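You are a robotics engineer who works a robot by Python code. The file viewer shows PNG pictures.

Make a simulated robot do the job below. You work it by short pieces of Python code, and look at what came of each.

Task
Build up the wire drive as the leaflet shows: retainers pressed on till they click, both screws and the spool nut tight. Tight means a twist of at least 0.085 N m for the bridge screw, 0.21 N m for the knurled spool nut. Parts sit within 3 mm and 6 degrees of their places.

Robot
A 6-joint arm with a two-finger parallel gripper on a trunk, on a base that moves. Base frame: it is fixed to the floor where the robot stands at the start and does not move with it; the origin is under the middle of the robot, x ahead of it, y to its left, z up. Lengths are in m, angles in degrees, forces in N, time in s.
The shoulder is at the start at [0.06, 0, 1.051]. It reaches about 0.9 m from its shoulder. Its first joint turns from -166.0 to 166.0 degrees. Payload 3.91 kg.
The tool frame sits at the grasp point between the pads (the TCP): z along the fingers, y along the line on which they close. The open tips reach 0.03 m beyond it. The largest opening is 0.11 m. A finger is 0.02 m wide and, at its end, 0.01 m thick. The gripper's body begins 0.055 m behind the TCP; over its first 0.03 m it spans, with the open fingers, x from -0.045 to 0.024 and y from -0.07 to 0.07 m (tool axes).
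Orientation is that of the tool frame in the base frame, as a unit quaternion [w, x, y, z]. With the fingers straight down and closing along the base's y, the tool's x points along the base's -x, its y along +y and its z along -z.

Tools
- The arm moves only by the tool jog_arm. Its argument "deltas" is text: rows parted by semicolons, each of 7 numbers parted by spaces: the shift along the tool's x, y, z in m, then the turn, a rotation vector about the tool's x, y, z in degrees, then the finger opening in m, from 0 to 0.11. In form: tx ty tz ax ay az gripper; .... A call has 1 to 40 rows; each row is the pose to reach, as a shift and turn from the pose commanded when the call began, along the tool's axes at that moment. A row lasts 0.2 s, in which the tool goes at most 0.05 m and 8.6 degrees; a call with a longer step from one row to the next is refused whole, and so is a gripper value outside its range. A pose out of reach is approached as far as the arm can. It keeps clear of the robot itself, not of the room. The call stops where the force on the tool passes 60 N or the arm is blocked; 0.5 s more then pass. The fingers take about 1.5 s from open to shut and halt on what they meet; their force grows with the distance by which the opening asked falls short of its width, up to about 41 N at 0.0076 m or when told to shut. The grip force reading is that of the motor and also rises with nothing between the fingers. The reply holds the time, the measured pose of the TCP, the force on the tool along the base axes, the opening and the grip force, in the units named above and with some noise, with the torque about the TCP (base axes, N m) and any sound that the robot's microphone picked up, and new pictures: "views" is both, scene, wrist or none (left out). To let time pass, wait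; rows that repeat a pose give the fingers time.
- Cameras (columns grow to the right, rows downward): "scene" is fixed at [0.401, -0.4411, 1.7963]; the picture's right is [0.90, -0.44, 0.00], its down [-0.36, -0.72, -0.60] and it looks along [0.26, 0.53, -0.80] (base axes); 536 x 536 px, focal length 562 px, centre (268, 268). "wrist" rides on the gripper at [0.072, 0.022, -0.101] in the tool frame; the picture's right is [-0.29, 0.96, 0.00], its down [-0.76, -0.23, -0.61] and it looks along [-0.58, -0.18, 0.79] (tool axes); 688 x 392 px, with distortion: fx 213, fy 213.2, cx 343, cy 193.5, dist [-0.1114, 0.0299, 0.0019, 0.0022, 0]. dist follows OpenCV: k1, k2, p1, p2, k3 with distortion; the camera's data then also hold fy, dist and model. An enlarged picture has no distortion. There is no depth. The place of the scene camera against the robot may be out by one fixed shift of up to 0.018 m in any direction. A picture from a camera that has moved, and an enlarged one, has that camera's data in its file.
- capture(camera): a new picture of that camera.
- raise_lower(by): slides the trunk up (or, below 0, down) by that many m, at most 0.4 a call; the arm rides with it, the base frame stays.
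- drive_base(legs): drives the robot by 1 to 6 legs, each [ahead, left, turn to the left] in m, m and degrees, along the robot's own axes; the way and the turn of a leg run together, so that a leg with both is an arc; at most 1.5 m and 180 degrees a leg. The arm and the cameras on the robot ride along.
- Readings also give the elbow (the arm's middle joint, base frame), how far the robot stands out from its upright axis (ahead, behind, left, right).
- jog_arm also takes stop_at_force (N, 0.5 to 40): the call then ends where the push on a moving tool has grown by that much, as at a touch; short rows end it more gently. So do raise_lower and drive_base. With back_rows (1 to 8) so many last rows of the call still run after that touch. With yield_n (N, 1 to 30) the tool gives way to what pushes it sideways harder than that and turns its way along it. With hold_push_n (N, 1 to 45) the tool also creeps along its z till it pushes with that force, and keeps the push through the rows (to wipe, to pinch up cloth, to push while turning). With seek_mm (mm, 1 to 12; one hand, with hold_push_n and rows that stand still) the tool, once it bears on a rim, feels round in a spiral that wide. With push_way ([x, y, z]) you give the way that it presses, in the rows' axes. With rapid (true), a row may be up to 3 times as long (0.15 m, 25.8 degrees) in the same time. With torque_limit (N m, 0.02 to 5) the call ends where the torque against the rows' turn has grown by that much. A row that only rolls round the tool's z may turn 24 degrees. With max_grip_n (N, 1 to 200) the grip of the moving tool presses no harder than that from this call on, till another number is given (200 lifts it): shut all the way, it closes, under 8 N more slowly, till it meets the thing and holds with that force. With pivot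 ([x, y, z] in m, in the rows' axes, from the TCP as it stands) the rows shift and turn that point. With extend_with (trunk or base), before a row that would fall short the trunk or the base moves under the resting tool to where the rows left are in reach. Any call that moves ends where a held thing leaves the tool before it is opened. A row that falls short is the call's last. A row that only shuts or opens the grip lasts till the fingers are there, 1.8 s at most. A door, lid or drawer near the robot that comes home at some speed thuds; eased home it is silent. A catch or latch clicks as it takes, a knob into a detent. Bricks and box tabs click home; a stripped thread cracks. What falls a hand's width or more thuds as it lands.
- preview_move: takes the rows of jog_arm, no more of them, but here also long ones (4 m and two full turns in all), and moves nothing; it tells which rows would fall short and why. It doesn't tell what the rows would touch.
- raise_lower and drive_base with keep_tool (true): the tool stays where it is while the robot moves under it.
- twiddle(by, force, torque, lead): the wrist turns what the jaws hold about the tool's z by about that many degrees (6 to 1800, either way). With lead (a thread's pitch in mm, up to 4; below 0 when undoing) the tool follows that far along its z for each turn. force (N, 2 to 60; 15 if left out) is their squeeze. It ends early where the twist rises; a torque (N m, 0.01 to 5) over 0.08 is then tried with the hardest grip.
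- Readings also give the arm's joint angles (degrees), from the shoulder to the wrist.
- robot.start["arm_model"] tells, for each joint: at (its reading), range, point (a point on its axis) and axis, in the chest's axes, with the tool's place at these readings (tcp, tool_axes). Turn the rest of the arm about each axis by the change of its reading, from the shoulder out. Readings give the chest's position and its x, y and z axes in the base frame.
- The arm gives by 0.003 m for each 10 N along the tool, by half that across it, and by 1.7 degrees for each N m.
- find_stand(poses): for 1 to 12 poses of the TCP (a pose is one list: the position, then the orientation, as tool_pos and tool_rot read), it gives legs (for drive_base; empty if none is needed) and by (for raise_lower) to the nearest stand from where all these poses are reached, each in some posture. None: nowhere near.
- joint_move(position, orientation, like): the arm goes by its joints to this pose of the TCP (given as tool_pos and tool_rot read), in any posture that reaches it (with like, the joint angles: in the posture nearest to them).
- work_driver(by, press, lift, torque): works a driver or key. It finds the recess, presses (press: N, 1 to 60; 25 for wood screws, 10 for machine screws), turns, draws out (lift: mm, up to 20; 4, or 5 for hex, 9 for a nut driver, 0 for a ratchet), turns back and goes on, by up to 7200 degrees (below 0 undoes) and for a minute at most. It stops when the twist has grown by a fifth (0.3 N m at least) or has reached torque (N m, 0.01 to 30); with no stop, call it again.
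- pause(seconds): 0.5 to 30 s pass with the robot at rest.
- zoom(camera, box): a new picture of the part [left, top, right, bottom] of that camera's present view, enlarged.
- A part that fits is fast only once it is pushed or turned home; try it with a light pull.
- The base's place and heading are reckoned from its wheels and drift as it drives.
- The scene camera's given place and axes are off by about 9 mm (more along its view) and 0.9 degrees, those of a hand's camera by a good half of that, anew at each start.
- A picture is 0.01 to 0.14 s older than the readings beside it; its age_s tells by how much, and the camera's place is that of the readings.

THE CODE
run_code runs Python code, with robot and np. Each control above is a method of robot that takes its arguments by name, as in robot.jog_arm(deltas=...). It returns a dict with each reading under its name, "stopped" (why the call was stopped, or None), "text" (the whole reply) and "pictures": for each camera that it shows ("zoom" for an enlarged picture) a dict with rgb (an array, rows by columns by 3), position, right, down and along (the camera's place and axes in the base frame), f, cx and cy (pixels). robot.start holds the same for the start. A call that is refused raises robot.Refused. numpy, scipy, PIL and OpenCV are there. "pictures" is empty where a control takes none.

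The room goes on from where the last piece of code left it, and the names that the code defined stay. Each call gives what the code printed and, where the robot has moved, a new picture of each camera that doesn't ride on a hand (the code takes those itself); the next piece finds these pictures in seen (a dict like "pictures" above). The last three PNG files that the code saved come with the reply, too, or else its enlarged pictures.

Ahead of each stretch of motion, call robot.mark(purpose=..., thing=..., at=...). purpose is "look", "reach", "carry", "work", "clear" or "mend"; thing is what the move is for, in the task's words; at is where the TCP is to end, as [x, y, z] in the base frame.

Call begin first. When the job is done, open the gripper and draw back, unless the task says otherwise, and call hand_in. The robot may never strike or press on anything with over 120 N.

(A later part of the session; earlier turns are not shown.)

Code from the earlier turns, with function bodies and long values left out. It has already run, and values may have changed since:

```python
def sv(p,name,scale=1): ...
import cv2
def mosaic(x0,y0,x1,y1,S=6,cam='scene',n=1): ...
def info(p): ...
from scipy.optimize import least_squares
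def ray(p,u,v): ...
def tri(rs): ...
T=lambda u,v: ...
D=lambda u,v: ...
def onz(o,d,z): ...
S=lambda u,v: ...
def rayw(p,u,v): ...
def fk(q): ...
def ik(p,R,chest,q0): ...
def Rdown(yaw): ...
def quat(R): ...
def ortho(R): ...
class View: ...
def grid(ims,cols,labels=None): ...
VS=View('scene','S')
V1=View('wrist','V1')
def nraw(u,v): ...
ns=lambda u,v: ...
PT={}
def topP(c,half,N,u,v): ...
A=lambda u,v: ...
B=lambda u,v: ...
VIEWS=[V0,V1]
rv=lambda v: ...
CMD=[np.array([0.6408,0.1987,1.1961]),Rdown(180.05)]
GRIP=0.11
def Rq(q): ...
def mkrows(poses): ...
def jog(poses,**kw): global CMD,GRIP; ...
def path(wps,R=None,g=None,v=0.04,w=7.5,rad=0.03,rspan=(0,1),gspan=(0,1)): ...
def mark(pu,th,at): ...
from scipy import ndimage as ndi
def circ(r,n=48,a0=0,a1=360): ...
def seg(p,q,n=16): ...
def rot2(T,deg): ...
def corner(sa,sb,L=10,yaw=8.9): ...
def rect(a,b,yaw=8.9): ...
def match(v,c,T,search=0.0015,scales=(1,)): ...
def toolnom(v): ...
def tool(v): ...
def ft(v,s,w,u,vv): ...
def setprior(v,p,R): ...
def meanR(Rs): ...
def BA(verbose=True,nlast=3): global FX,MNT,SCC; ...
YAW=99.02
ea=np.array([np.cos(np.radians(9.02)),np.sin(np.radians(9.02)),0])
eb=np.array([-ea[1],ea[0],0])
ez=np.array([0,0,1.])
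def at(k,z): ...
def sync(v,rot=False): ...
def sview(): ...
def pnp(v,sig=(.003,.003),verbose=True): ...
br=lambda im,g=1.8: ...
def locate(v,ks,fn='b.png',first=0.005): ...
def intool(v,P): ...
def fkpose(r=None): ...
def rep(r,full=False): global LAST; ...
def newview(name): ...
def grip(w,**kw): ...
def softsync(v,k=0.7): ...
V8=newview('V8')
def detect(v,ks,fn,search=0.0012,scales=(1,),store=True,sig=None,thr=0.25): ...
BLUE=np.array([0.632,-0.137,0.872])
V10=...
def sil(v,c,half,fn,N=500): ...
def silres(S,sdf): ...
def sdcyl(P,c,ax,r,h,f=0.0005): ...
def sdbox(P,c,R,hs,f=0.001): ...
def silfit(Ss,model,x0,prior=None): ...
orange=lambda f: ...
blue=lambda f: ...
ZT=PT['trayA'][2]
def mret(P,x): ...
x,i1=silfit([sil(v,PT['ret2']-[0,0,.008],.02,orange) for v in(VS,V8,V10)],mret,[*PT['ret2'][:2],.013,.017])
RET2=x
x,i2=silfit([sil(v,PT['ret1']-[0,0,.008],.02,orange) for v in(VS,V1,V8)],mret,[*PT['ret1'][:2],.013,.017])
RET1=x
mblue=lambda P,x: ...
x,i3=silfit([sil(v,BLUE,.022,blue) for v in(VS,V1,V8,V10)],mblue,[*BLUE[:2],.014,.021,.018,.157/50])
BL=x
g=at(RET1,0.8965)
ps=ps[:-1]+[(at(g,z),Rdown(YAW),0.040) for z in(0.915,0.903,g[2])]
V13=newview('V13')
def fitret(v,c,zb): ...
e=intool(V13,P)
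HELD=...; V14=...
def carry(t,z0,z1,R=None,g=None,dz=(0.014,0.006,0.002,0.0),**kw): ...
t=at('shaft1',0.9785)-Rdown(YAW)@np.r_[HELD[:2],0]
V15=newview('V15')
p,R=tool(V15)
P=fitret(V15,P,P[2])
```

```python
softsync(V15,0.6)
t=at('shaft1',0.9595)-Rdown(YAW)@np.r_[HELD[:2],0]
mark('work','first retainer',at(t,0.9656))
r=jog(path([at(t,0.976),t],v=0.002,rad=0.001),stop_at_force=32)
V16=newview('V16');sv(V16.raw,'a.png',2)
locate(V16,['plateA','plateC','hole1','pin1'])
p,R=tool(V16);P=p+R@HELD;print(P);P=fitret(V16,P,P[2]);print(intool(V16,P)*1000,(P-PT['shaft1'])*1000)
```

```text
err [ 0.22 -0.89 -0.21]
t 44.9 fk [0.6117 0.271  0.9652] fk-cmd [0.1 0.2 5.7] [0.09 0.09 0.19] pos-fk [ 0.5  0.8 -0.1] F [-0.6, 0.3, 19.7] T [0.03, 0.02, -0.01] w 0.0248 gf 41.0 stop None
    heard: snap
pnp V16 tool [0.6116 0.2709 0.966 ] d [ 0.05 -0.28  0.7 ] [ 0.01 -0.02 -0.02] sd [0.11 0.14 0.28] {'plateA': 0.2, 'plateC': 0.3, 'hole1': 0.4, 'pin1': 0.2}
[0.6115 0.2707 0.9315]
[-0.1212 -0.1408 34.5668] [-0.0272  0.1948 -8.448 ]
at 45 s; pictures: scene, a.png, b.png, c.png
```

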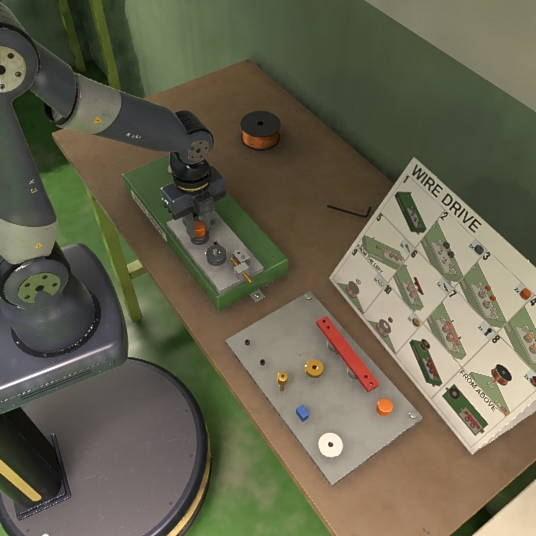

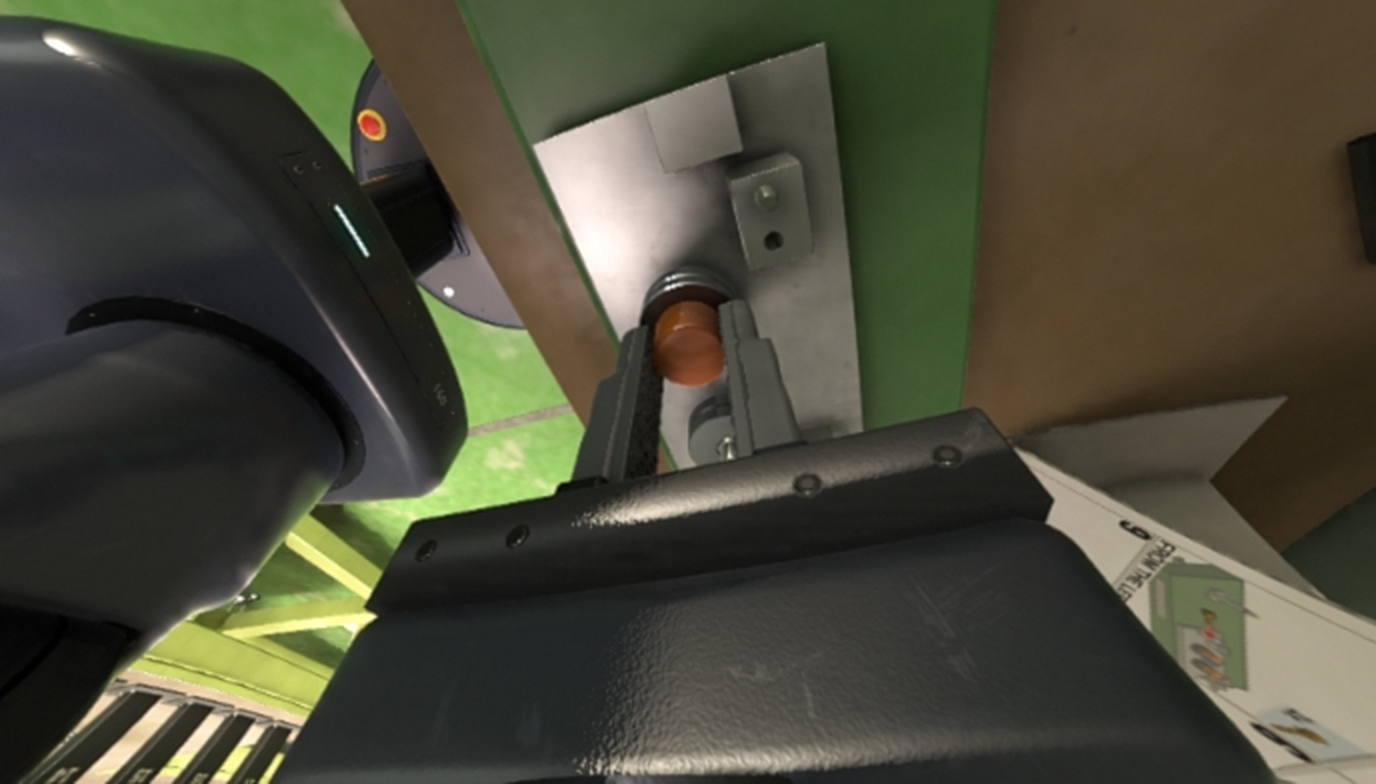

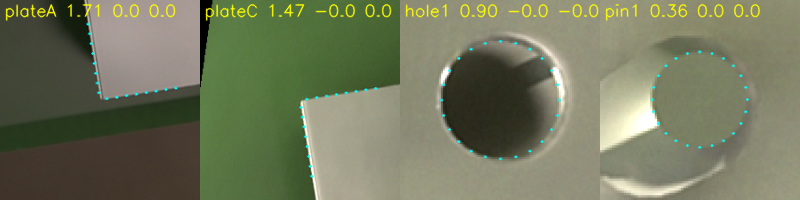

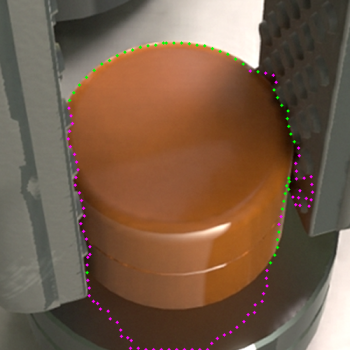

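```python
r=jog(path([at(CMD[0],0.9668)],v=0.004))
if r['contact_force'][2]<-2 and fkpose()[0][2]<0.9665:
    mark('clear','first retainer',CMD[0]);r=grip(0.040)
    g=at(RET2,0.8965)+[0.0008,0,0];mark('reach','second retainer',g)
    r=jog(carry(g,1.03,0.985,dz=(0.022,0.008,0.0)))
    V17=newview('V17');sv(V17.raw,'a.png',2)
    locate(V17,['washer','brH2','brH3','trayB','trayD'])
    P=fitret(V17,RET2,ZT);e=intool(V17,P);print(P,e*1000)
    if np.abs(e[:2]).max()<0.0025:
        r=grip(0.0,max_grip_n=40)
        V18=newview('V18');locate(V18,['washer','brH2','brH3','trayB','trayD']);sv(V18.raw,'a.png',2)
        HELD=intool(V18,fitret(V18,RET2,ZT));print(HELD*1000)
```

```text
t 45.5 fk [0.6116 0.271  0.9663] fk-cmd [-0.   0.2 -0.5] [ 0.1  -0.01  0.19] pos-fk [ 0.6  0.8 -1.2] F [-0.1, 1.4, -2.0] T [0.05, -0.12, 0.03] w 0.0248 gf 41.0 stop None
at 46 s; pictures: scene
```

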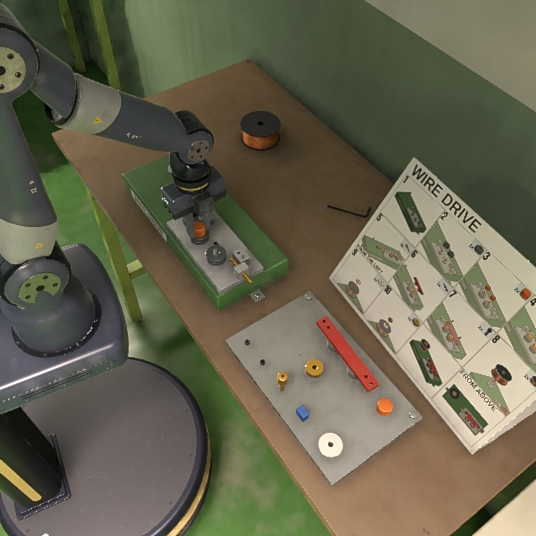

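```python
r=jog(path([at(CMD[0],0.9679)],v=0.004))
V=newview('x');locate(V,['plateA','plateC','hole1','pin1'])
p,R=tool(V);P=p+R@HELD;print(P);P=fitret(V,P,P[2]);print(intool(V,P)*1000,(P-PT['shaft1'])*1000)
```

```text
t 46.0 fk [0.6106 0.2709 0.966 ] fk-cmd [-1.   0.  -1.9] [ 0.1  -0.01  0.19] pos-fk [ 1.5  0.9 -0.9] F [4.3, 2.5, -9.4] T [0.13, -0.16, -0.02] w 0.0248 gf 41.0 stop None
pnp x tool [0.6116 0.2709 0.966 ] d [ 0.75 -0.17  0.16] [-0.01 -0.   -0.01] sd [0.11 0.14 0.28] {'plateA': 0.3, 'plateC': 0.4, 'hole1': 0.4, 'pin1': 0.1}
[0.6114 0.2707 0.9315]
[-0.1366 -0.1516 34.5668] [-0.0793  0.1697 -8.4315]
at 46 s; pictures: scene, b.png, c.png
```

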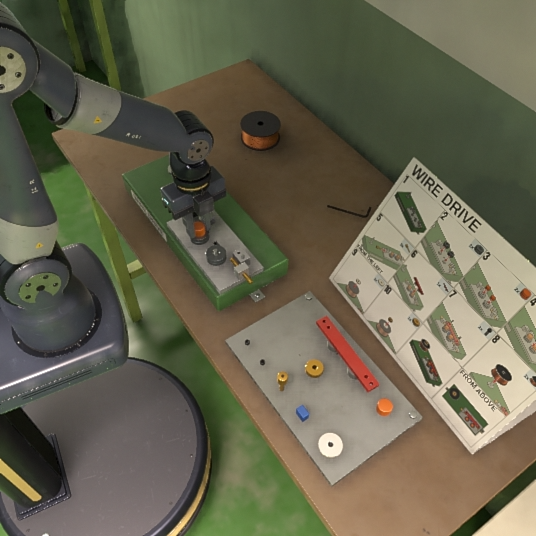

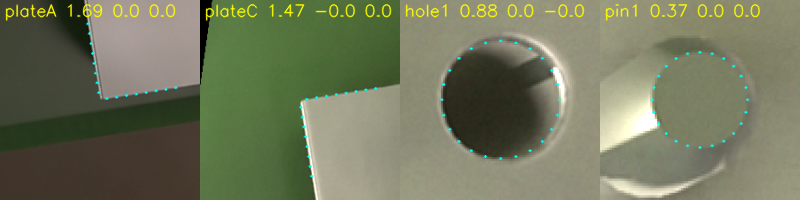

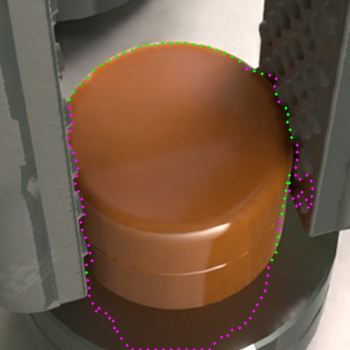

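```python
mark('clear','first retainer',CMD[0]);r=grip(0.040)
g=at(RET2,0.8965)+[0.0008,0,0];mark('reach','second retainer',g)
r=jog(carry(g,1.03,0.985,dz=(0.022,0.008,0.0)))
V17=newview('V17');sv(V17.raw,'a.png',2)
locate(V17,['washer','brH2','brH3','trayB','trayD'])
P=fitret(V17,RET2,ZT);e=intool(V17,P);print(P,e*1000)
if np.abs(e[:2]).max()<0.0025:
    r=grip(0.0,max_grip_n=40)
    V18=newview('V18');locate(V18,['washer','brH2','brH3','trayB','trayD']);sv(V18.raw,'a.png',2)
    HELD=intool(V18,fitret(V18,RET2,ZT));print(HELD*1000)
```

```text
t 47.5 fk [0.6109 0.2704 0.9654] fk-cmd [-0.7 -0.5 -2.5] [ 0.1  -0.01  0.19] pos-fk [ 1.1  0.9 -0.6] F [-0.3, -0.8, -0.5] T [-0.02, -0.04, 0.02] w 0.04 gf 0.0 stop None
    mean force: [0.26, 0.28, 0.07]
t 51.7 fk [ 0.7709 -0.1815  0.8965] fk-cmd [1.3 0.3 0. ] [ 0.15 -0.01  0.12] pos-fk [-0.3 -2.3  0.2] F [1.3, 0.2, 0.0] T [0.03, 0.01, -0.02] w 0.04 gf 0.0 stop None
pnp V17 tool [ 0.7706 -0.1815  0.8969] d [-0.23  0.62  0.32] [ 0.07 -0.04 -0.04] sd [0.09 0.12 0.43] {'washer': 1.0, 'brH2': 0.3, 'brH3': 0.3, 'trayB': 0.8}
[ 0.769  -0.1817  0.8608] [-0.1511 -1.6586 36.1145]
t 53.0 fk [ 0.7693 -0.1801  0.8971] fk-cmd [-0.4  1.7  0.6] [0.29 0.14 0.12] pos-fk [-0.1 -1.4  0.1] F [-0.5, 0.1, -0.4] T [0.01, 0.0, -0.04] w 0.0248 gf 41.0 stop None
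    mean force: [0.3, 0.15, 0.05]
pnp V18 tool [ 0.7696 -0.1805  0.8976] d [0.37 0.01 0.29] [ 0.04 -0.01 -0.07] sd [0.06 0.07 0.19] {'washer': 1.1, 'brH2': 0.1, 'brH3': 0.3, 'trayB': 1.3, 'trayD': 0.4}
[-0.3503 -0.4209 36.7689]
at 53 s; pictures: scene, b.png, a.png, c.png
```

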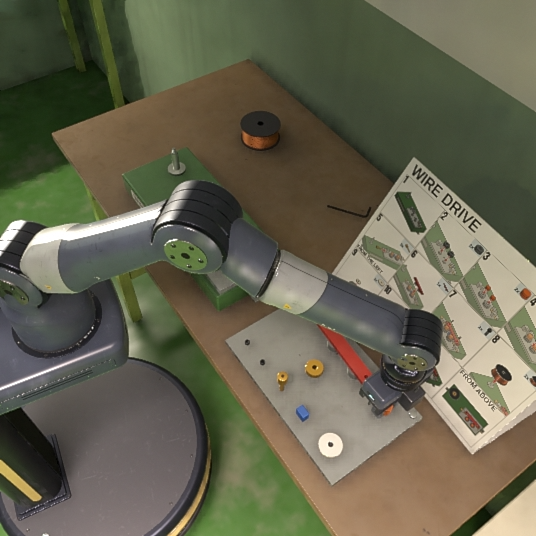

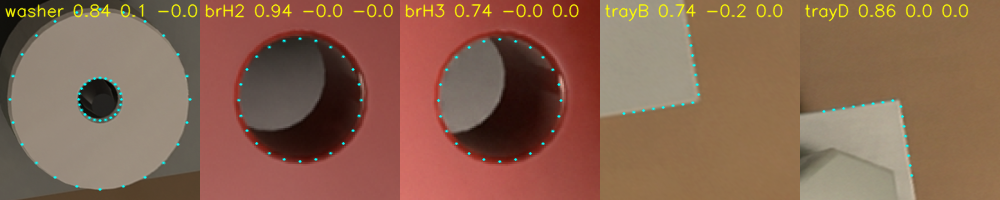

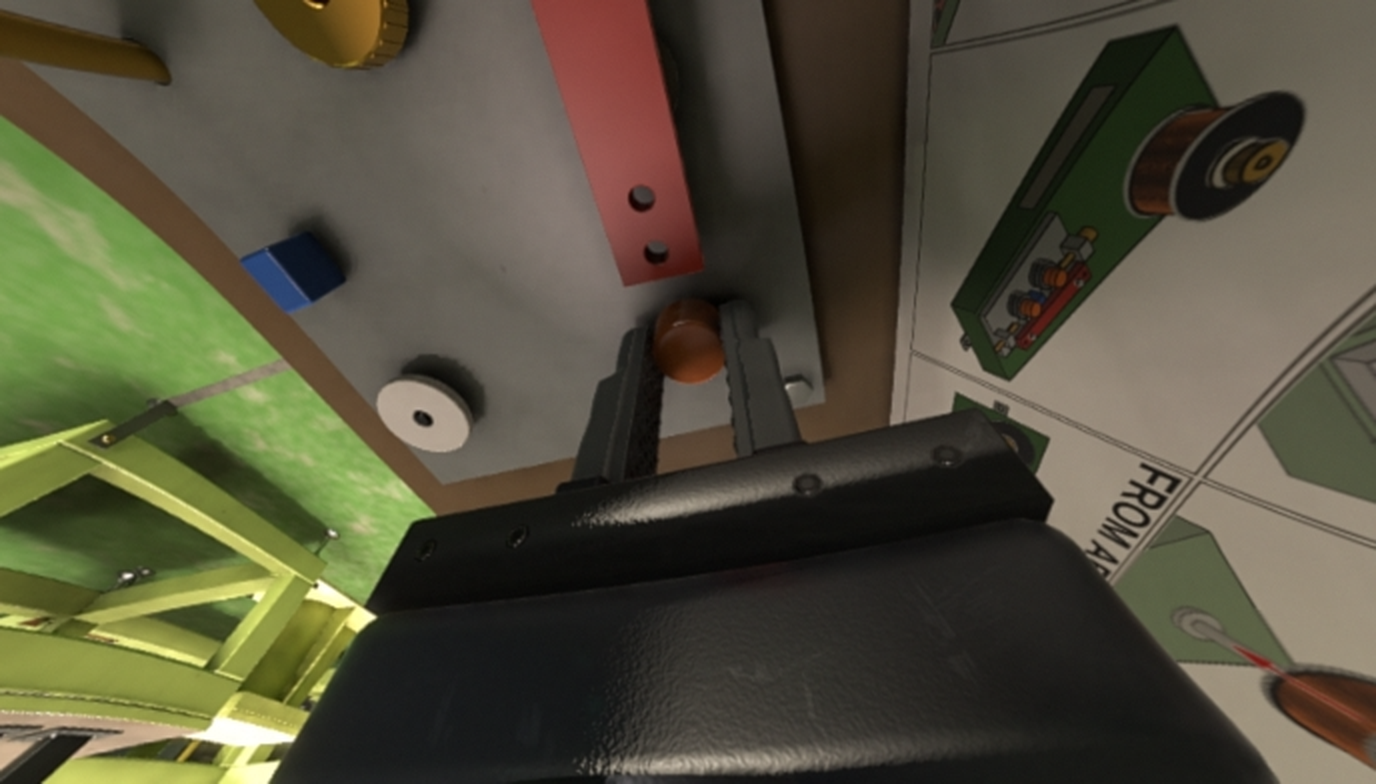

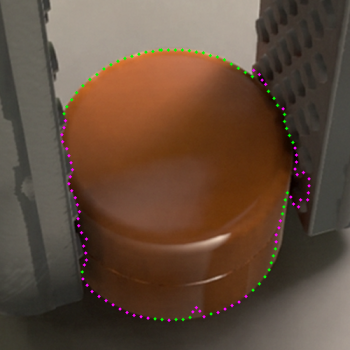

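```python
HELD=np.array([0,-0.0002,0.0362])
t=at('shaft2',0.9805)-Rdown(YAW)@np.r_[HELD[:2],0]
mark('carry','second retainer',at(t,0.9677))
r=jog(carry(t,0.975,1.025))
V19=newview('V19');sv(V19.raw,'a.png',2)
locate(V19,['hole1','slot','plateB','plateD','hole2','pin2'])
p,R=tool(V19);P=p+R@HELD;S_=sview()
def mret6(Q,x):
    ax=rv([x[3]*50,x[4]*50,0])@ez;return np.minimum(sdcyl(Q,x[:3],ax,.01286,.01826,0.002),sdcyl(Q,x[:3],ax,.01286,0.008,0.0005))
x,i=silfit([sil(v,P+.009*ez,.02,orange) for v in(V19,S_)],mret6,[*P,0,0]);sv(grid(i,2),'c.png')
print(intool(V19,x[:3])*1000,(x[:3]-PT['shaft2'])*1000,np.degrees(x[3:]*50))
```

```text
t 57.5 fk [0.6209 0.2072 0.9816] fk-cmd [-0.9 -0.5  1.1] [0.19 0.07 0.14] pos-fk [ 1.9 -0.4  0.4] F [-0.4, 0.1, -0.2] T [-0.01, 0.02, 0.0] w 0.0248 gf 40.7 stop None
pnp V19 tool [0.621  0.2073 0.9814] d [-0.3   0.31 -0.42] [-0.05  0.   -0.  ] sd [0.12 0.14 0.16] {'hole1': 0.4, 'slot': 0.9, 'plateB': 1.0, 'plateD': 0.1, 'hole2': 0.1, 'pin2': 0.4}
[ 0.0561 -0.1989 35.5343] [-0.8652 -0.2417  5.9676] [-3.0494  0.3629]
at 58 s; pictures: scene, a.png, b.png, c.png
```

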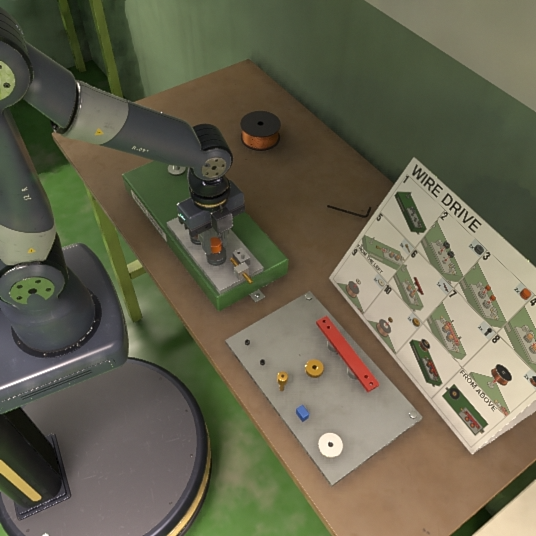

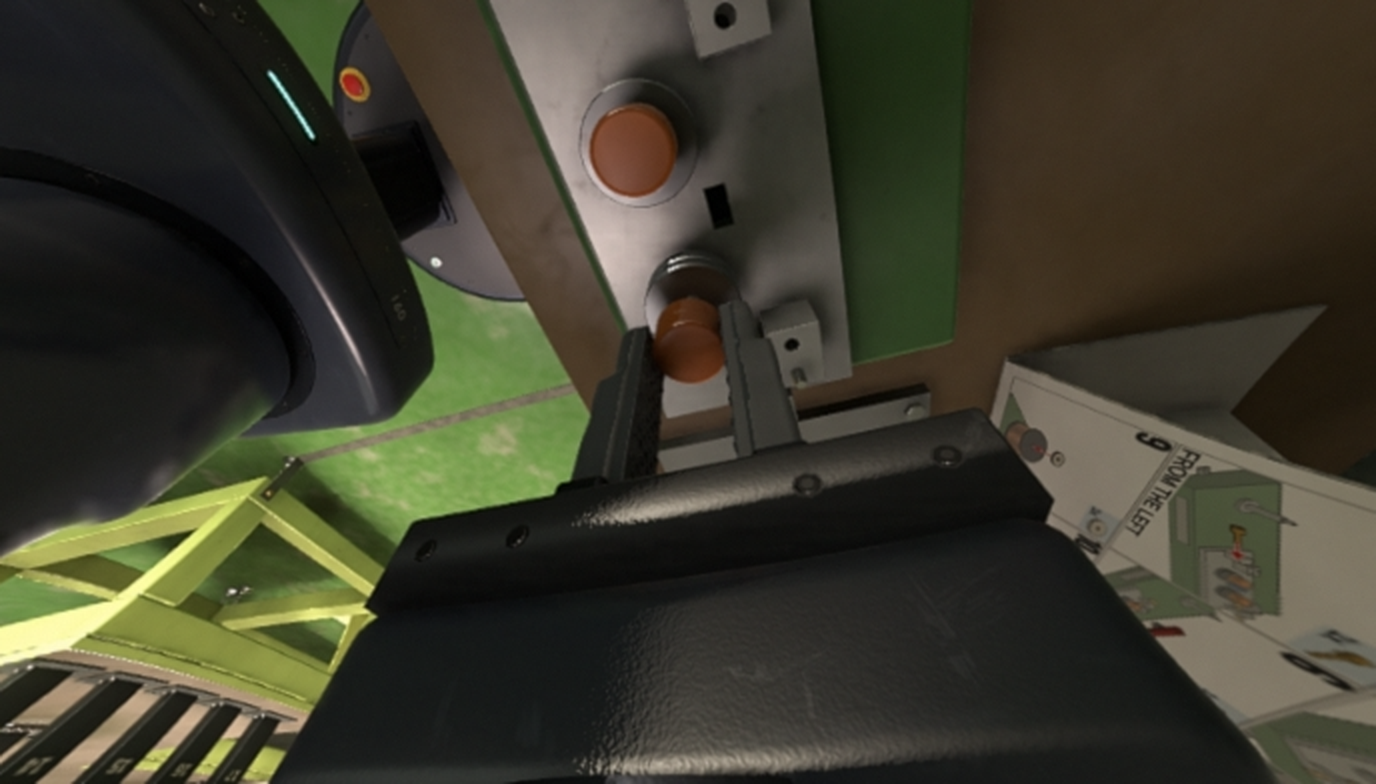

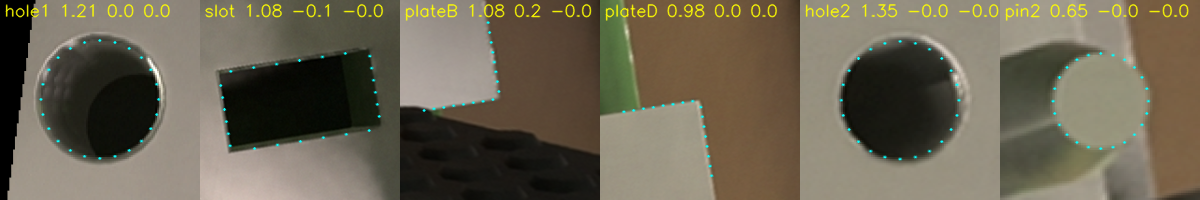

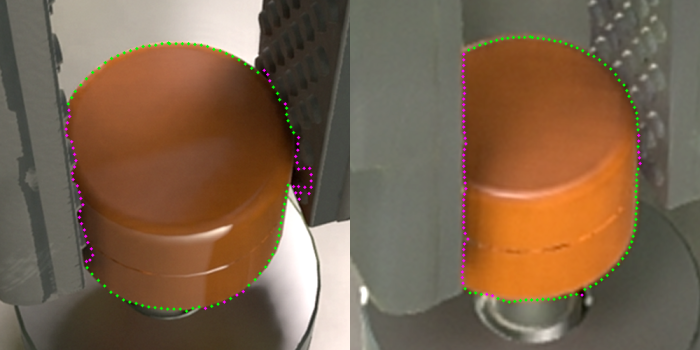

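```python
VIEWS.append(V19);HELD=intool(V19,x[:3])
softsync(V19,0.5)
Rt=rv(ea*np.radians(3.0))@Rdown(YAW)
T_=lambda z:at('shaft2',z)-Rt@HELD
mark('work','second retainer',T_(0.9315))
r=jog([(T_(z),Rt,0.0) for z in np.r_[0.9435,np.arange(0.942,0.9245,-0.0021)]],stop_at_force=32)
V=newview('x');locate(V,['hole1','slot','plateB','plateD','hole2','pin2'])
p,R=tool(V);P=p+R@HELD;print(P)
if 'snap' in r['text'] and not r['stopped']:
    r=jog(path([T_(0.9335)],v=0.004))
    V=newview('x');locate(V,['hole1','slot','plateB','plateD','hole2','pin2']);p,R=tool(V);P=p+R@HELD;print(P)
S_=sview();x,i=silfit([sil(v,P+.009*ez,.02,orange) for v in(V,S_)],mret6,[*P,0,0]);print(x[:3],np.degrees(x[3:]*50))
P=at('shaft1',.9315);x,i2=silfit([sil(v,P+.009*ez,.02,orange) for v in(V,V19)],mret6,[*P,0,0]);print(x[:3],np.degrees(x[3:]*50));sv(grid(i+i2,4),'c.png')
sv(V.raw,'a.png',2)
```

```text
err [-0.8  -0.37  0.92]
t 59.9 fk [0.6223 0.2063 0.9658] fk-cmd [0.2 0.5 5.1] [-0.15 -0.01  0.15] pos-fk [-0.6 -0.8  0. ] F [-0.1, -2.4, 21.0] T [-0.1, 0.04, 0.01] w 0.0248 gf 41.0 stop None
    heard: snap
pnp x tool [0.622  0.206  0.9667] d [-0.26 -0.03  0.59] [-0.06 -0.01  0.01] sd [0.09 0.12 0.13] {'hole1': 0.4, 'slot': 0.6, 'plateB': 1.0, 'plateD': 0.2, 'hole2': 0.2, 'pin2': 0.4}
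[0.6216 0.2077 0.9312]
t 61.1 fk [0.6212 0.2064 0.967 ] fk-cmd [-0.9  0.6 -2. ] [-0.14 -0.02  0.16] pos-fk [ 0.6 -0.9 -1.2] F [0.6, -2.6, -5.9] T [-0.08, -0.12, 0.0] w 0.0248 gf 41.1 stop None
pnp x tool [0.6221 0.206  0.9667] d [ 0.49 -0.1  -0.3 ] [-0.07  0.02  0.01] sd [0.09 0.12 0.13] {'hole1': 0.3, 'slot': 0.7, 'plateB': 1.0, 'plateD': 0.2, 'hole2': 0.2, 'pin2': 0.4}
[0.6216 0.2077 0.9312]
[0.6222 0.2081 0.9308] [ 3.6254 -2.6168]
[0.6115 0.2705 0.9309] [-0.7997  0.0475]
at 61 s; pictures: scene, b.png, c.png, a.png
```

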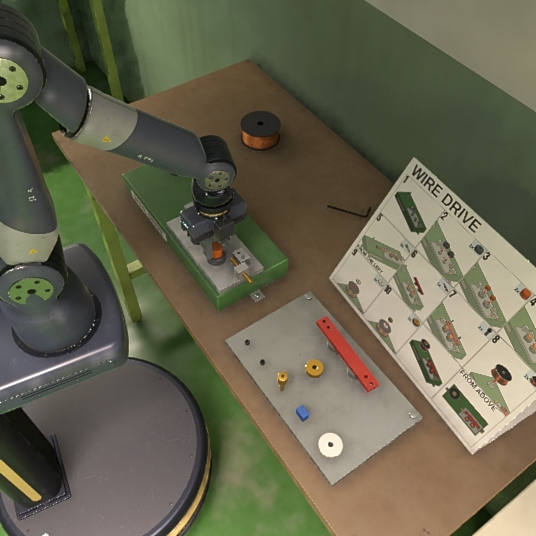

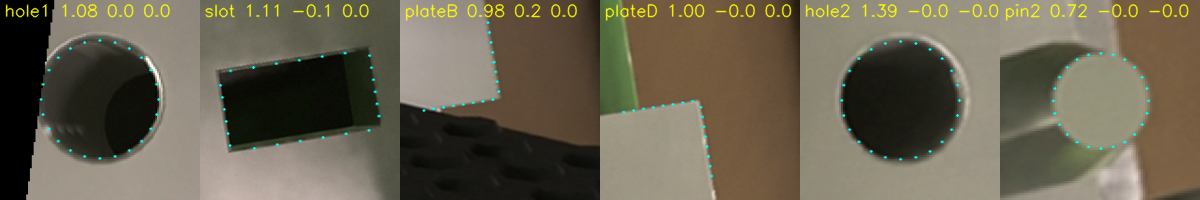

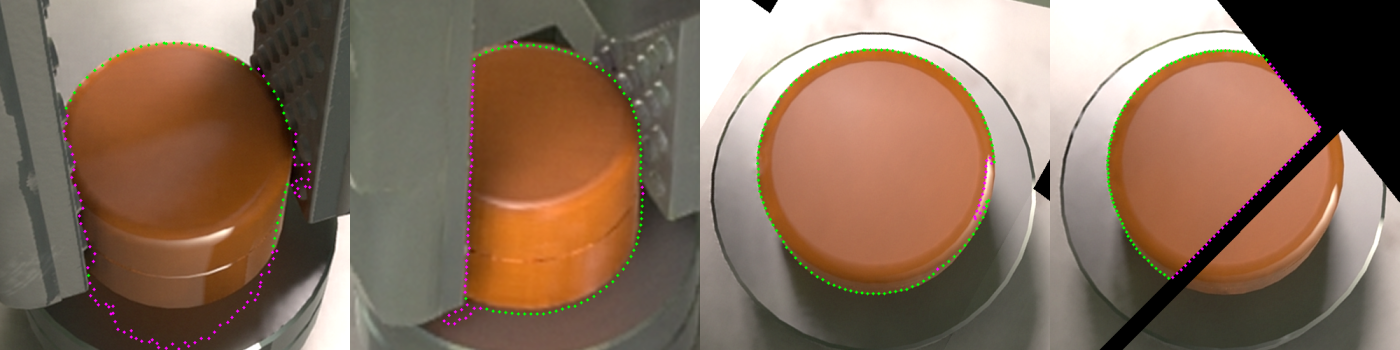

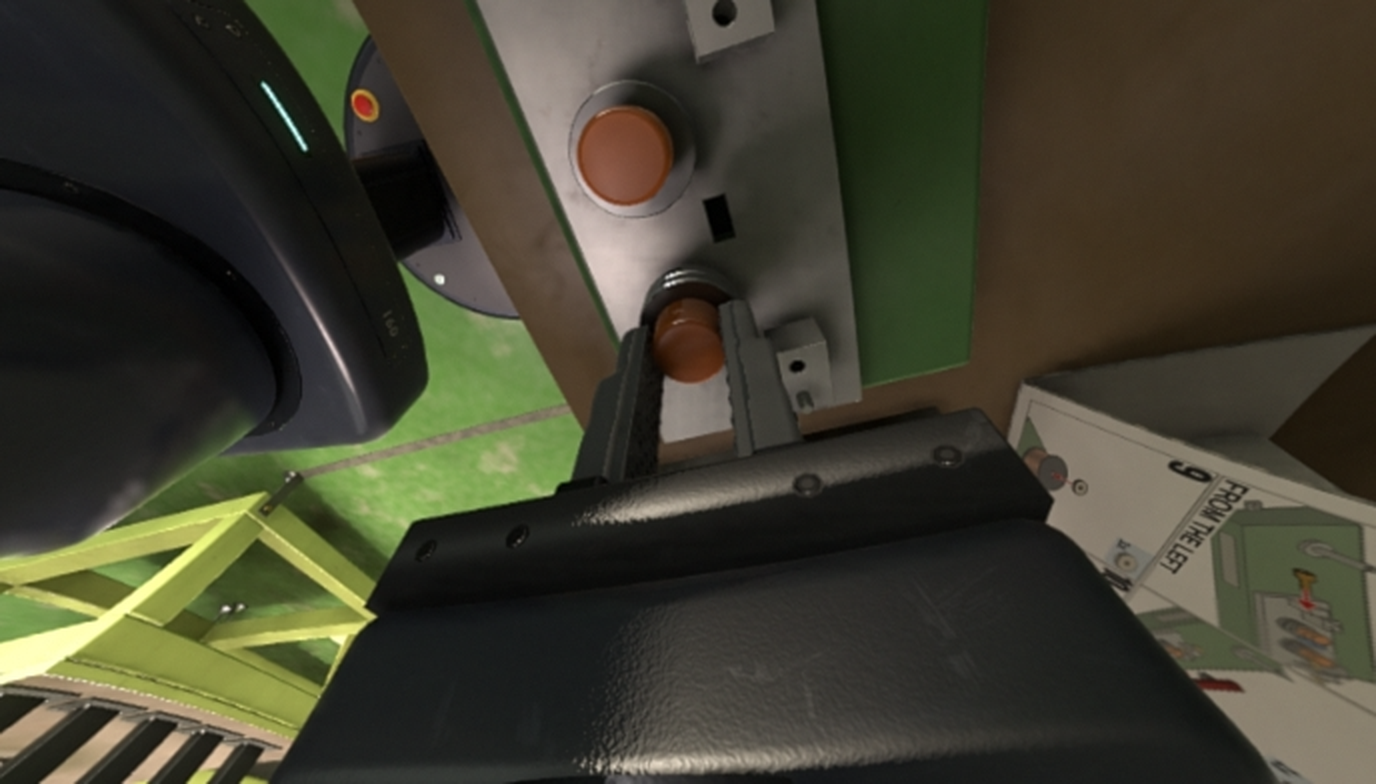

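```python
VIEWS.append(V);V.name='V20';BA()
mark('clear','second retainer',CMD[0]);r=grip(0.036)
g=at(BL,0.8985);mark('reach','blue wire guide',g)
r=jog(carry(g,1.03,1.0,Rdown(YAW),0.028,dz=(0.022,0.008,0.002,0.0),gspan=(.25,1),rad=0.04))
V21=newview('V21');sv(V21.raw,'a.png',2)
LB=['washer','nut','brH2','brH3','trayB','trayD']
locate(V21,LB)
def mblue6(Q,x):
    R=rv(np.array(x[3:6])*50)@rv([0,0,np.radians(9.02)]);return sdbox(Q,x[:3]+R@[0,0,.01],R,BL[2:5]/2)
x,i=silfit([sil(V21,at(BL,.871),.022,blue)],mblue6,[*BL[:2],ZT,0,0,0],lambda x:np.r_[x[2]-ZT,x[3:5]]*100);sv(i[0],'c.png')
e=intool(V21,x[:3]);print(x,e*1000)
```

```text
S 32 rms 0.56 {} 
V14 5 rms 0.64 {} [-0.2  0.1 -0.3 -0.1 -0.1  0.5]
V19 6 rms 0.32 {} [-0.3  0.2 -0.2  0.3  0.2 -0.1]
V20 6 rms 0.25 {} [ 0.4 -0.1 -0.2 -0.2 -0.2  0.1]
MNT [-0.7 -0.4 -5.8  8.9 -6.9 -4.7] +- [0.2 0.4 0.7 0.9 0.9 0.8] SCC [  5.7   0.4 -14.5   0.8 -16.9   9.3] FX [ 9.6372  0.4914 30.0639] pt sd [0.2 0.3 0.8]
t 62.2 fk [0.6214 0.2067 0.9676] fk-cmd [-0.7  0.9 -1.4] [-0.23 -0.1   0.22] pos-fk [ 1.4 -0.9  0.1] F [-0.3, -0.2, -0.5] T [0.03, -0.01, 0.0] w 0.0359 gf 0.0 stop None
    mean force: [-0.37, -0.19, 0.07]
t 66.2 fk [ 0.6353 -0.1316  0.8976] fk-cmd [-0.8 -0.  -0.9] [ 0.14 -0.01  0.19] pos-fk [ 0.6 -0.4  0.5] F [-0.1, 0.1, 0.2] T [-0.02, -0.02, 0.01] w 0.028 gf 0.1 stop None
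pnp V21 tool [ 0.6352 -0.1317  0.8979] d [-0.18  0.15  0.13] [ 0.11 -0.03  0.11] sd [0.12 0.09 0.35] {'nut': 0.3, 'brH2': 0.7, 'brH3': 0.2, 'trayD': 0.7}
[ 0.6361 -0.1317  0.8608  0.      0.      0.0001] [-0.2883  0.8632 37.0895]
at 66 s; pictures: scene, a.png, b.png, c.png
```

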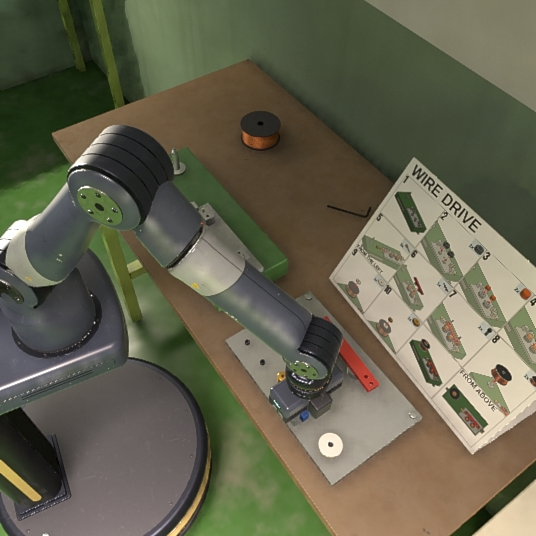

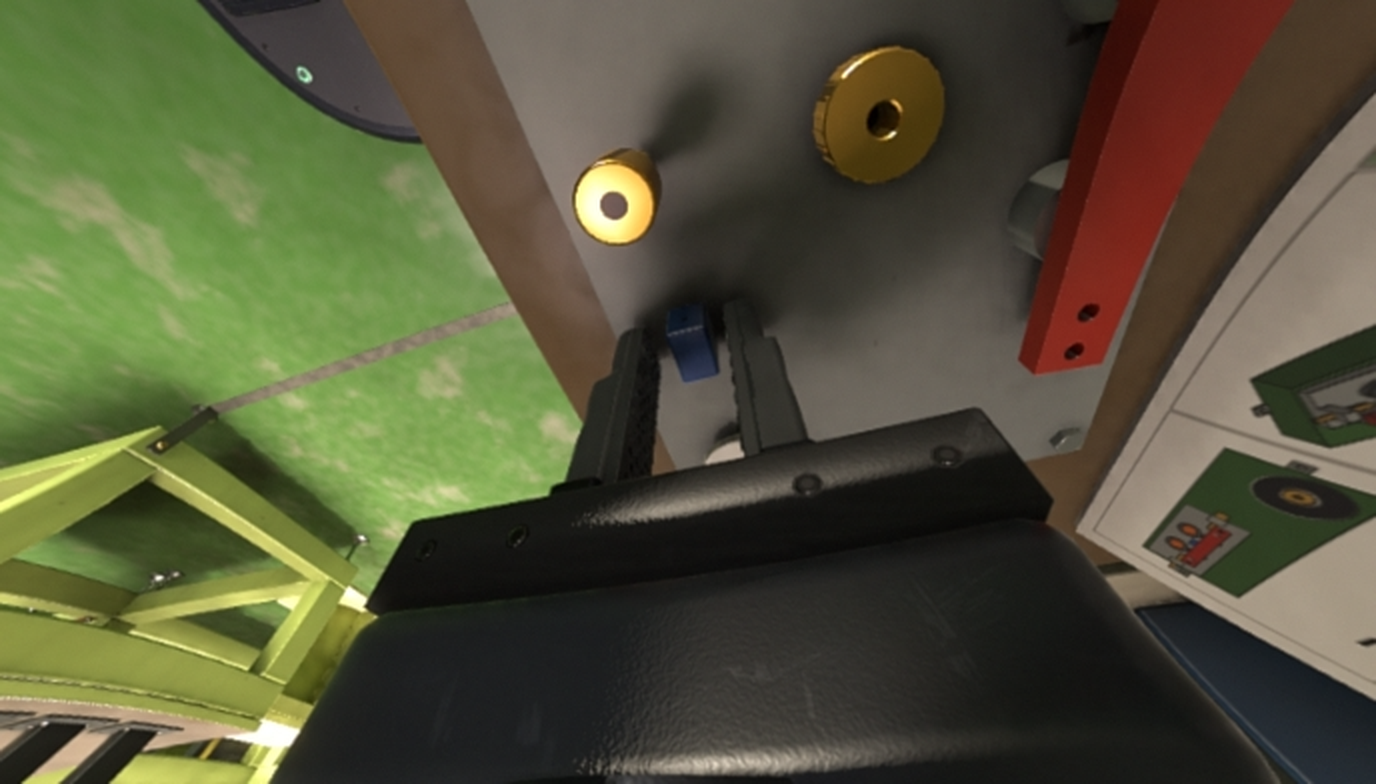

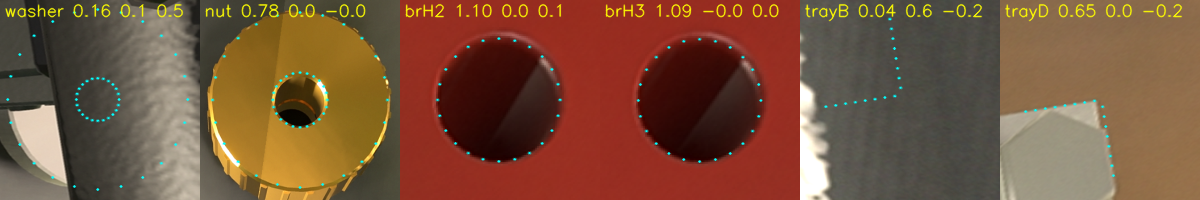

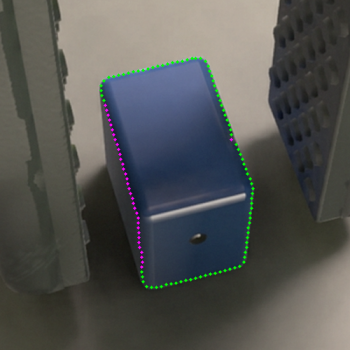

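```python
detect(V21,['brass'],None,0.001,sig=0.0007);VIEWS.append(V21);V21.look((PT['brH1']+PT['brH2'])/2-[0,0.03,0.013],0.035,50)
r=grip(0.0,max_grip_n=32)
V22=newview('V22');locate(V22,['nut','brass','brH2','brH3','trayD'])
HELD=intool(V22,at(BL,ZT));print(HELD*1000);HELD[1]=-0.0002
assert 0.011<r['grip_width']<0.015
t=at('slot',0.9108+0.017)-Rdown(YAW)@HELD
mark('carry','blue wire guide',t-0.017*ez)
p0=CMD[0].copy();pre=[(p0+ez*d,CMD[1],0.0) for d in(0.004,0.011)]
CMD[0]=p0+ez*0.011;ps=carry(t,1.0,1.03,rad=0.035);CMD[0]=p0
r=jog(pre+ps)
V23=newview('V23');sv(V23.raw,'a.png',2)
locate(V23,['hole1','pin1','hole2','pin2','plateD','plateA','plateC'])
p,R=tool(V23);P=p+R@HELD;S_=sview()
x,i=silfit([sil(v,P+.01*ez,.022,blue) for v in(V23,S_)],mblue6,[*P,0,0,0]);print(intool(V23,x[:3])*1000,(x[:3]-PT['slot'])*1000,np.degrees(x[3:]*50))
sv(grid([br(v.look(P,0.035,700),1.5) for v in(V23,S_)]+[cv2.resize(a,(700,700)) for a in i],2),'c.png')
```

```text
t 67.3 fk [ 0.636 -0.132  0.898] fk-cmd [-0.1 -0.4 -0.5] [ 0.12 -0.14  0.23] pos-fk [ 0.3 -0.3  0.3] F [0.8, 0.7, 1.1] T [0.03, -0.07, -0.01] w 0.0128 gf 27.3 stop None
    mean force: [0.76, 0.15, 0.43]
pnp V22 tool [ 0.6356 -0.1319  0.898 ] d [-0.42  0.29 -0.17] [ 0.06 -0.03  0.05] sd [0.05 0.05 0.3 ] {'nut': 0.3, 'brass': 0.4, 'brH2': 0.7, 'brH3': 0.3, 'trayD': 1.7}
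[ 0.1064  0.4568 37.1606]
t 71.7 fk [0.6359 0.2444 0.965 ] fk-cmd [-0.9  2.1  0. ] [ 0.18 -0.01  0.23] pos-fk [0.9 0.6 0.2] F [-0.3, -0.1, 0.3] T [0.03, -0.03, -0.01] w 0.0128 gf 28.0 stop None
pnp V23 tool [0.6362 0.2444 0.965 ] d [ 0.12  0.11 -0.13] [ 0.03 -0.02  0.02] sd [0.11 0.1  0.44] {'hole1': 0.6, 'pin1': 0.5, 'plateA': 0.1}
[ 0.0344  0.0514 37.2823] [-0.3585  2.1331 16.7601] [ 1.2819 -0.6536  1.4008]
at 72 s; pictures: scene, a.png, b.png, c.png
```

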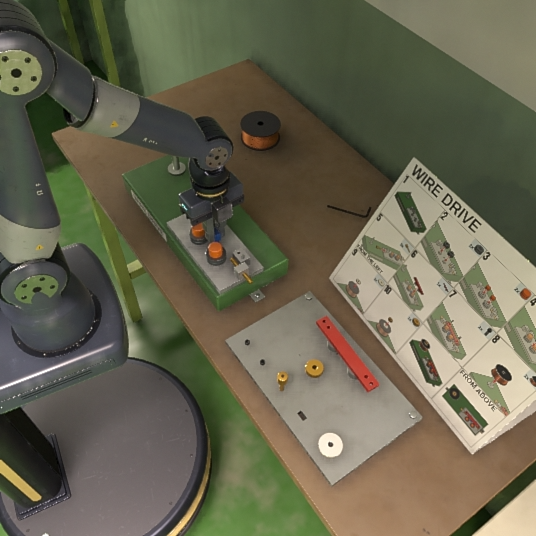

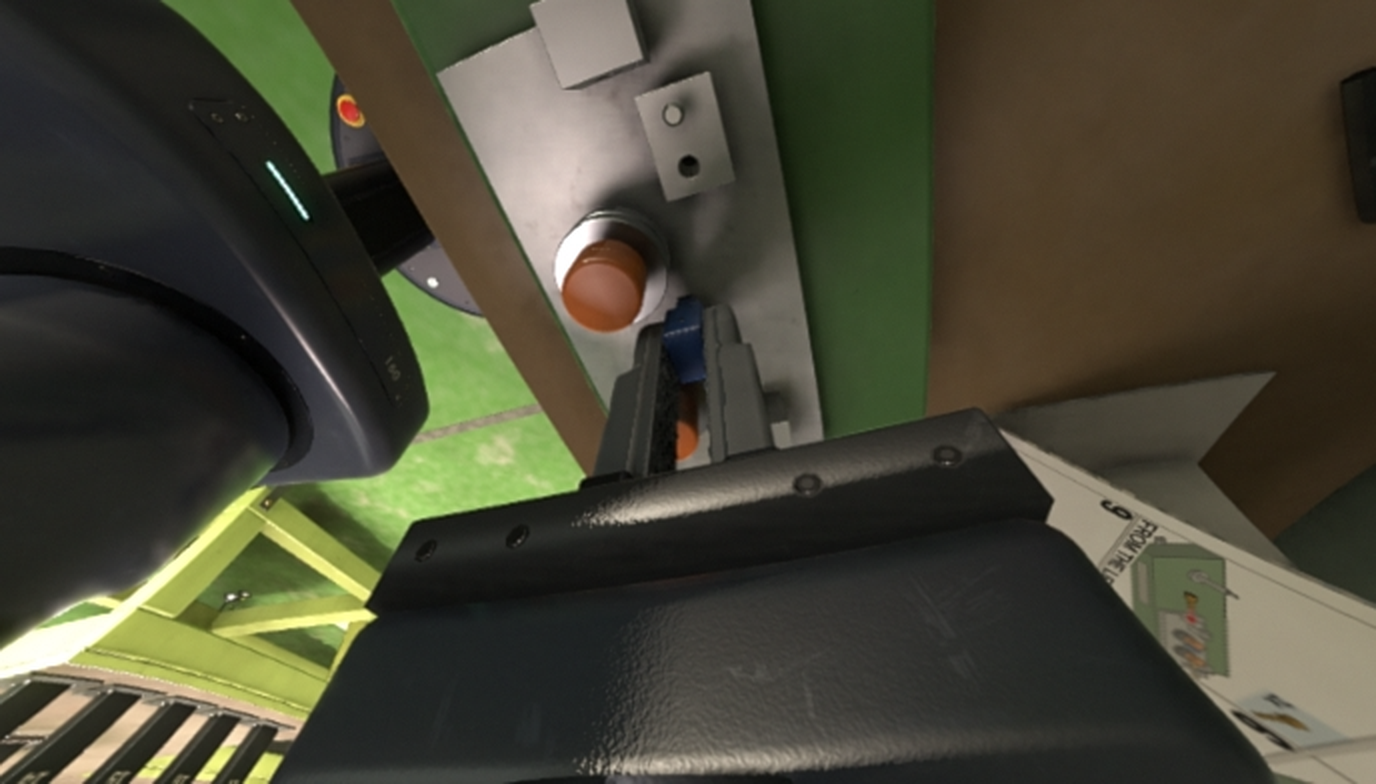

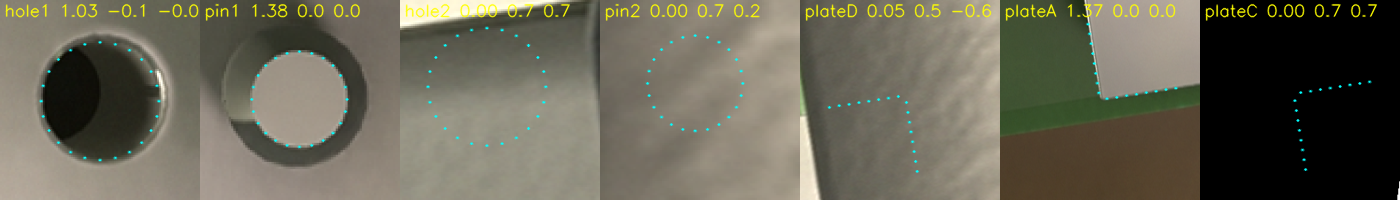

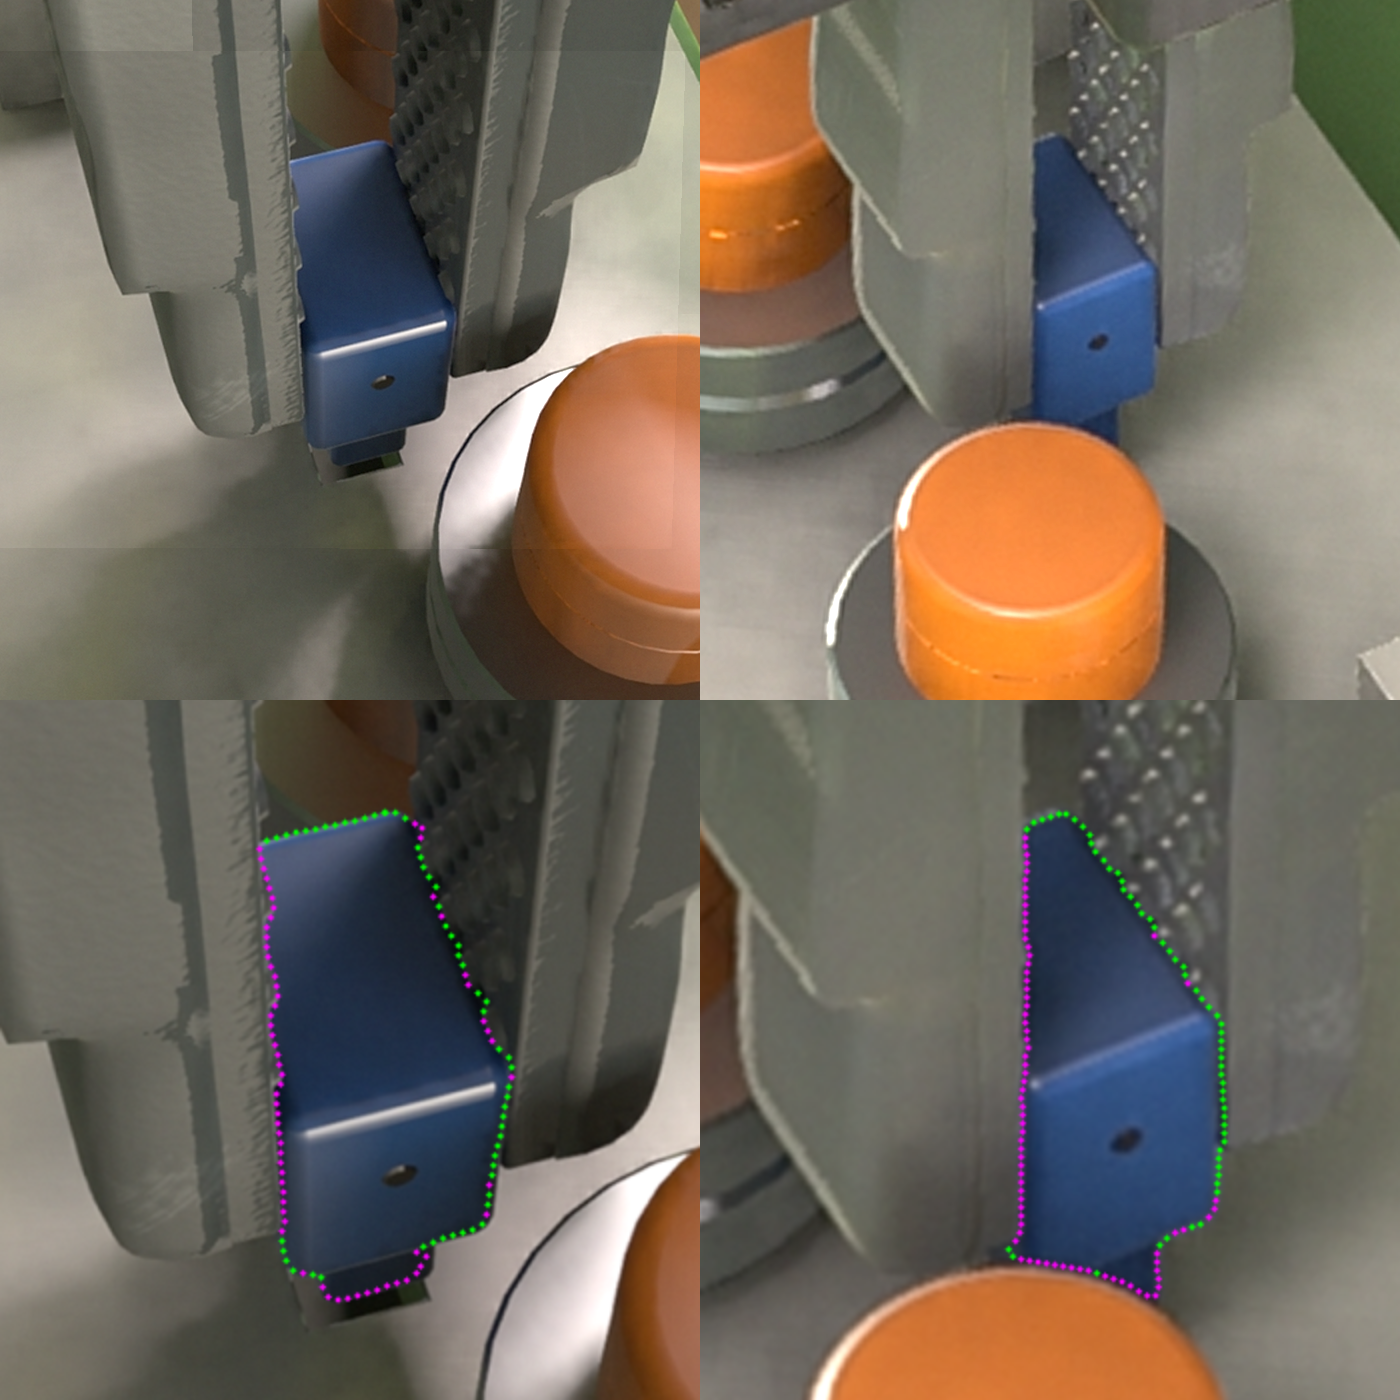

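```python
for c in [at('shaft1',0.93)+eb*0.055+ea*0.02]: V23.look(c,0.025,50)
CMD[0]=CMD[0]+[-0.0001,0.00076,-0.00036]
HELD=np.array([0.0001,-0.0001,0.0372])
dev=tool(V23)[0]-CMD[0];print(dev*1000);dev[2]=0
T_=lambda h:at('slot',PT['slot'][2]+h)-Rdown(YAW)@HELD
ps=[(T_(h)-dev*k,Rdown(YAW),0.0) for h,k in[(0.013,.6),(0.0095,.5),(0.006,.4),(0.003,.3),(0.0005,.25),(-0.002,.2)]]
C0=ps[-1][0].copy()
r=jog(ps,stop_at_force=10)
V=newview('x');locate(V,['hole1','pin1','plateA']);p,R=tool(V);print((p+R@HELD-PT['slot'])*1000);sv(V.raw,'a.png',2)
S_=sview();sv(grid([br(v.look(PT['slot']+.01*ez,0.035,700),1.5) for v in(V,S_)],2),'c.png')
```

```text
[-0.5377  1.3071  0.3824]
t 73.1 fk [0.6373 0.2415 0.9478] fk-cmd [ 0.5 -0.5  1.6] [ 0.17 -0.02  0.22] pos-fk [-0.2 -0.   0.7] F [0.4, 1.5, 10.7] T [-0.02, 0.09, 0.01] w 0.0128 gf 27.3 stop None
pnp x tool [0.6372 0.2418 0.9485] d [-0.26  0.18  0.32] [ 0.04 -0.08 -0.04] sd [0.11 0.06 0.41] {'hole1': 0.9, 'pin1': 0.8, 'plateA': 0.2}
[ 0.5304 -0.4619  0.3644]
at 73 s; pictures: scene, b.png, a.png, c.png
```

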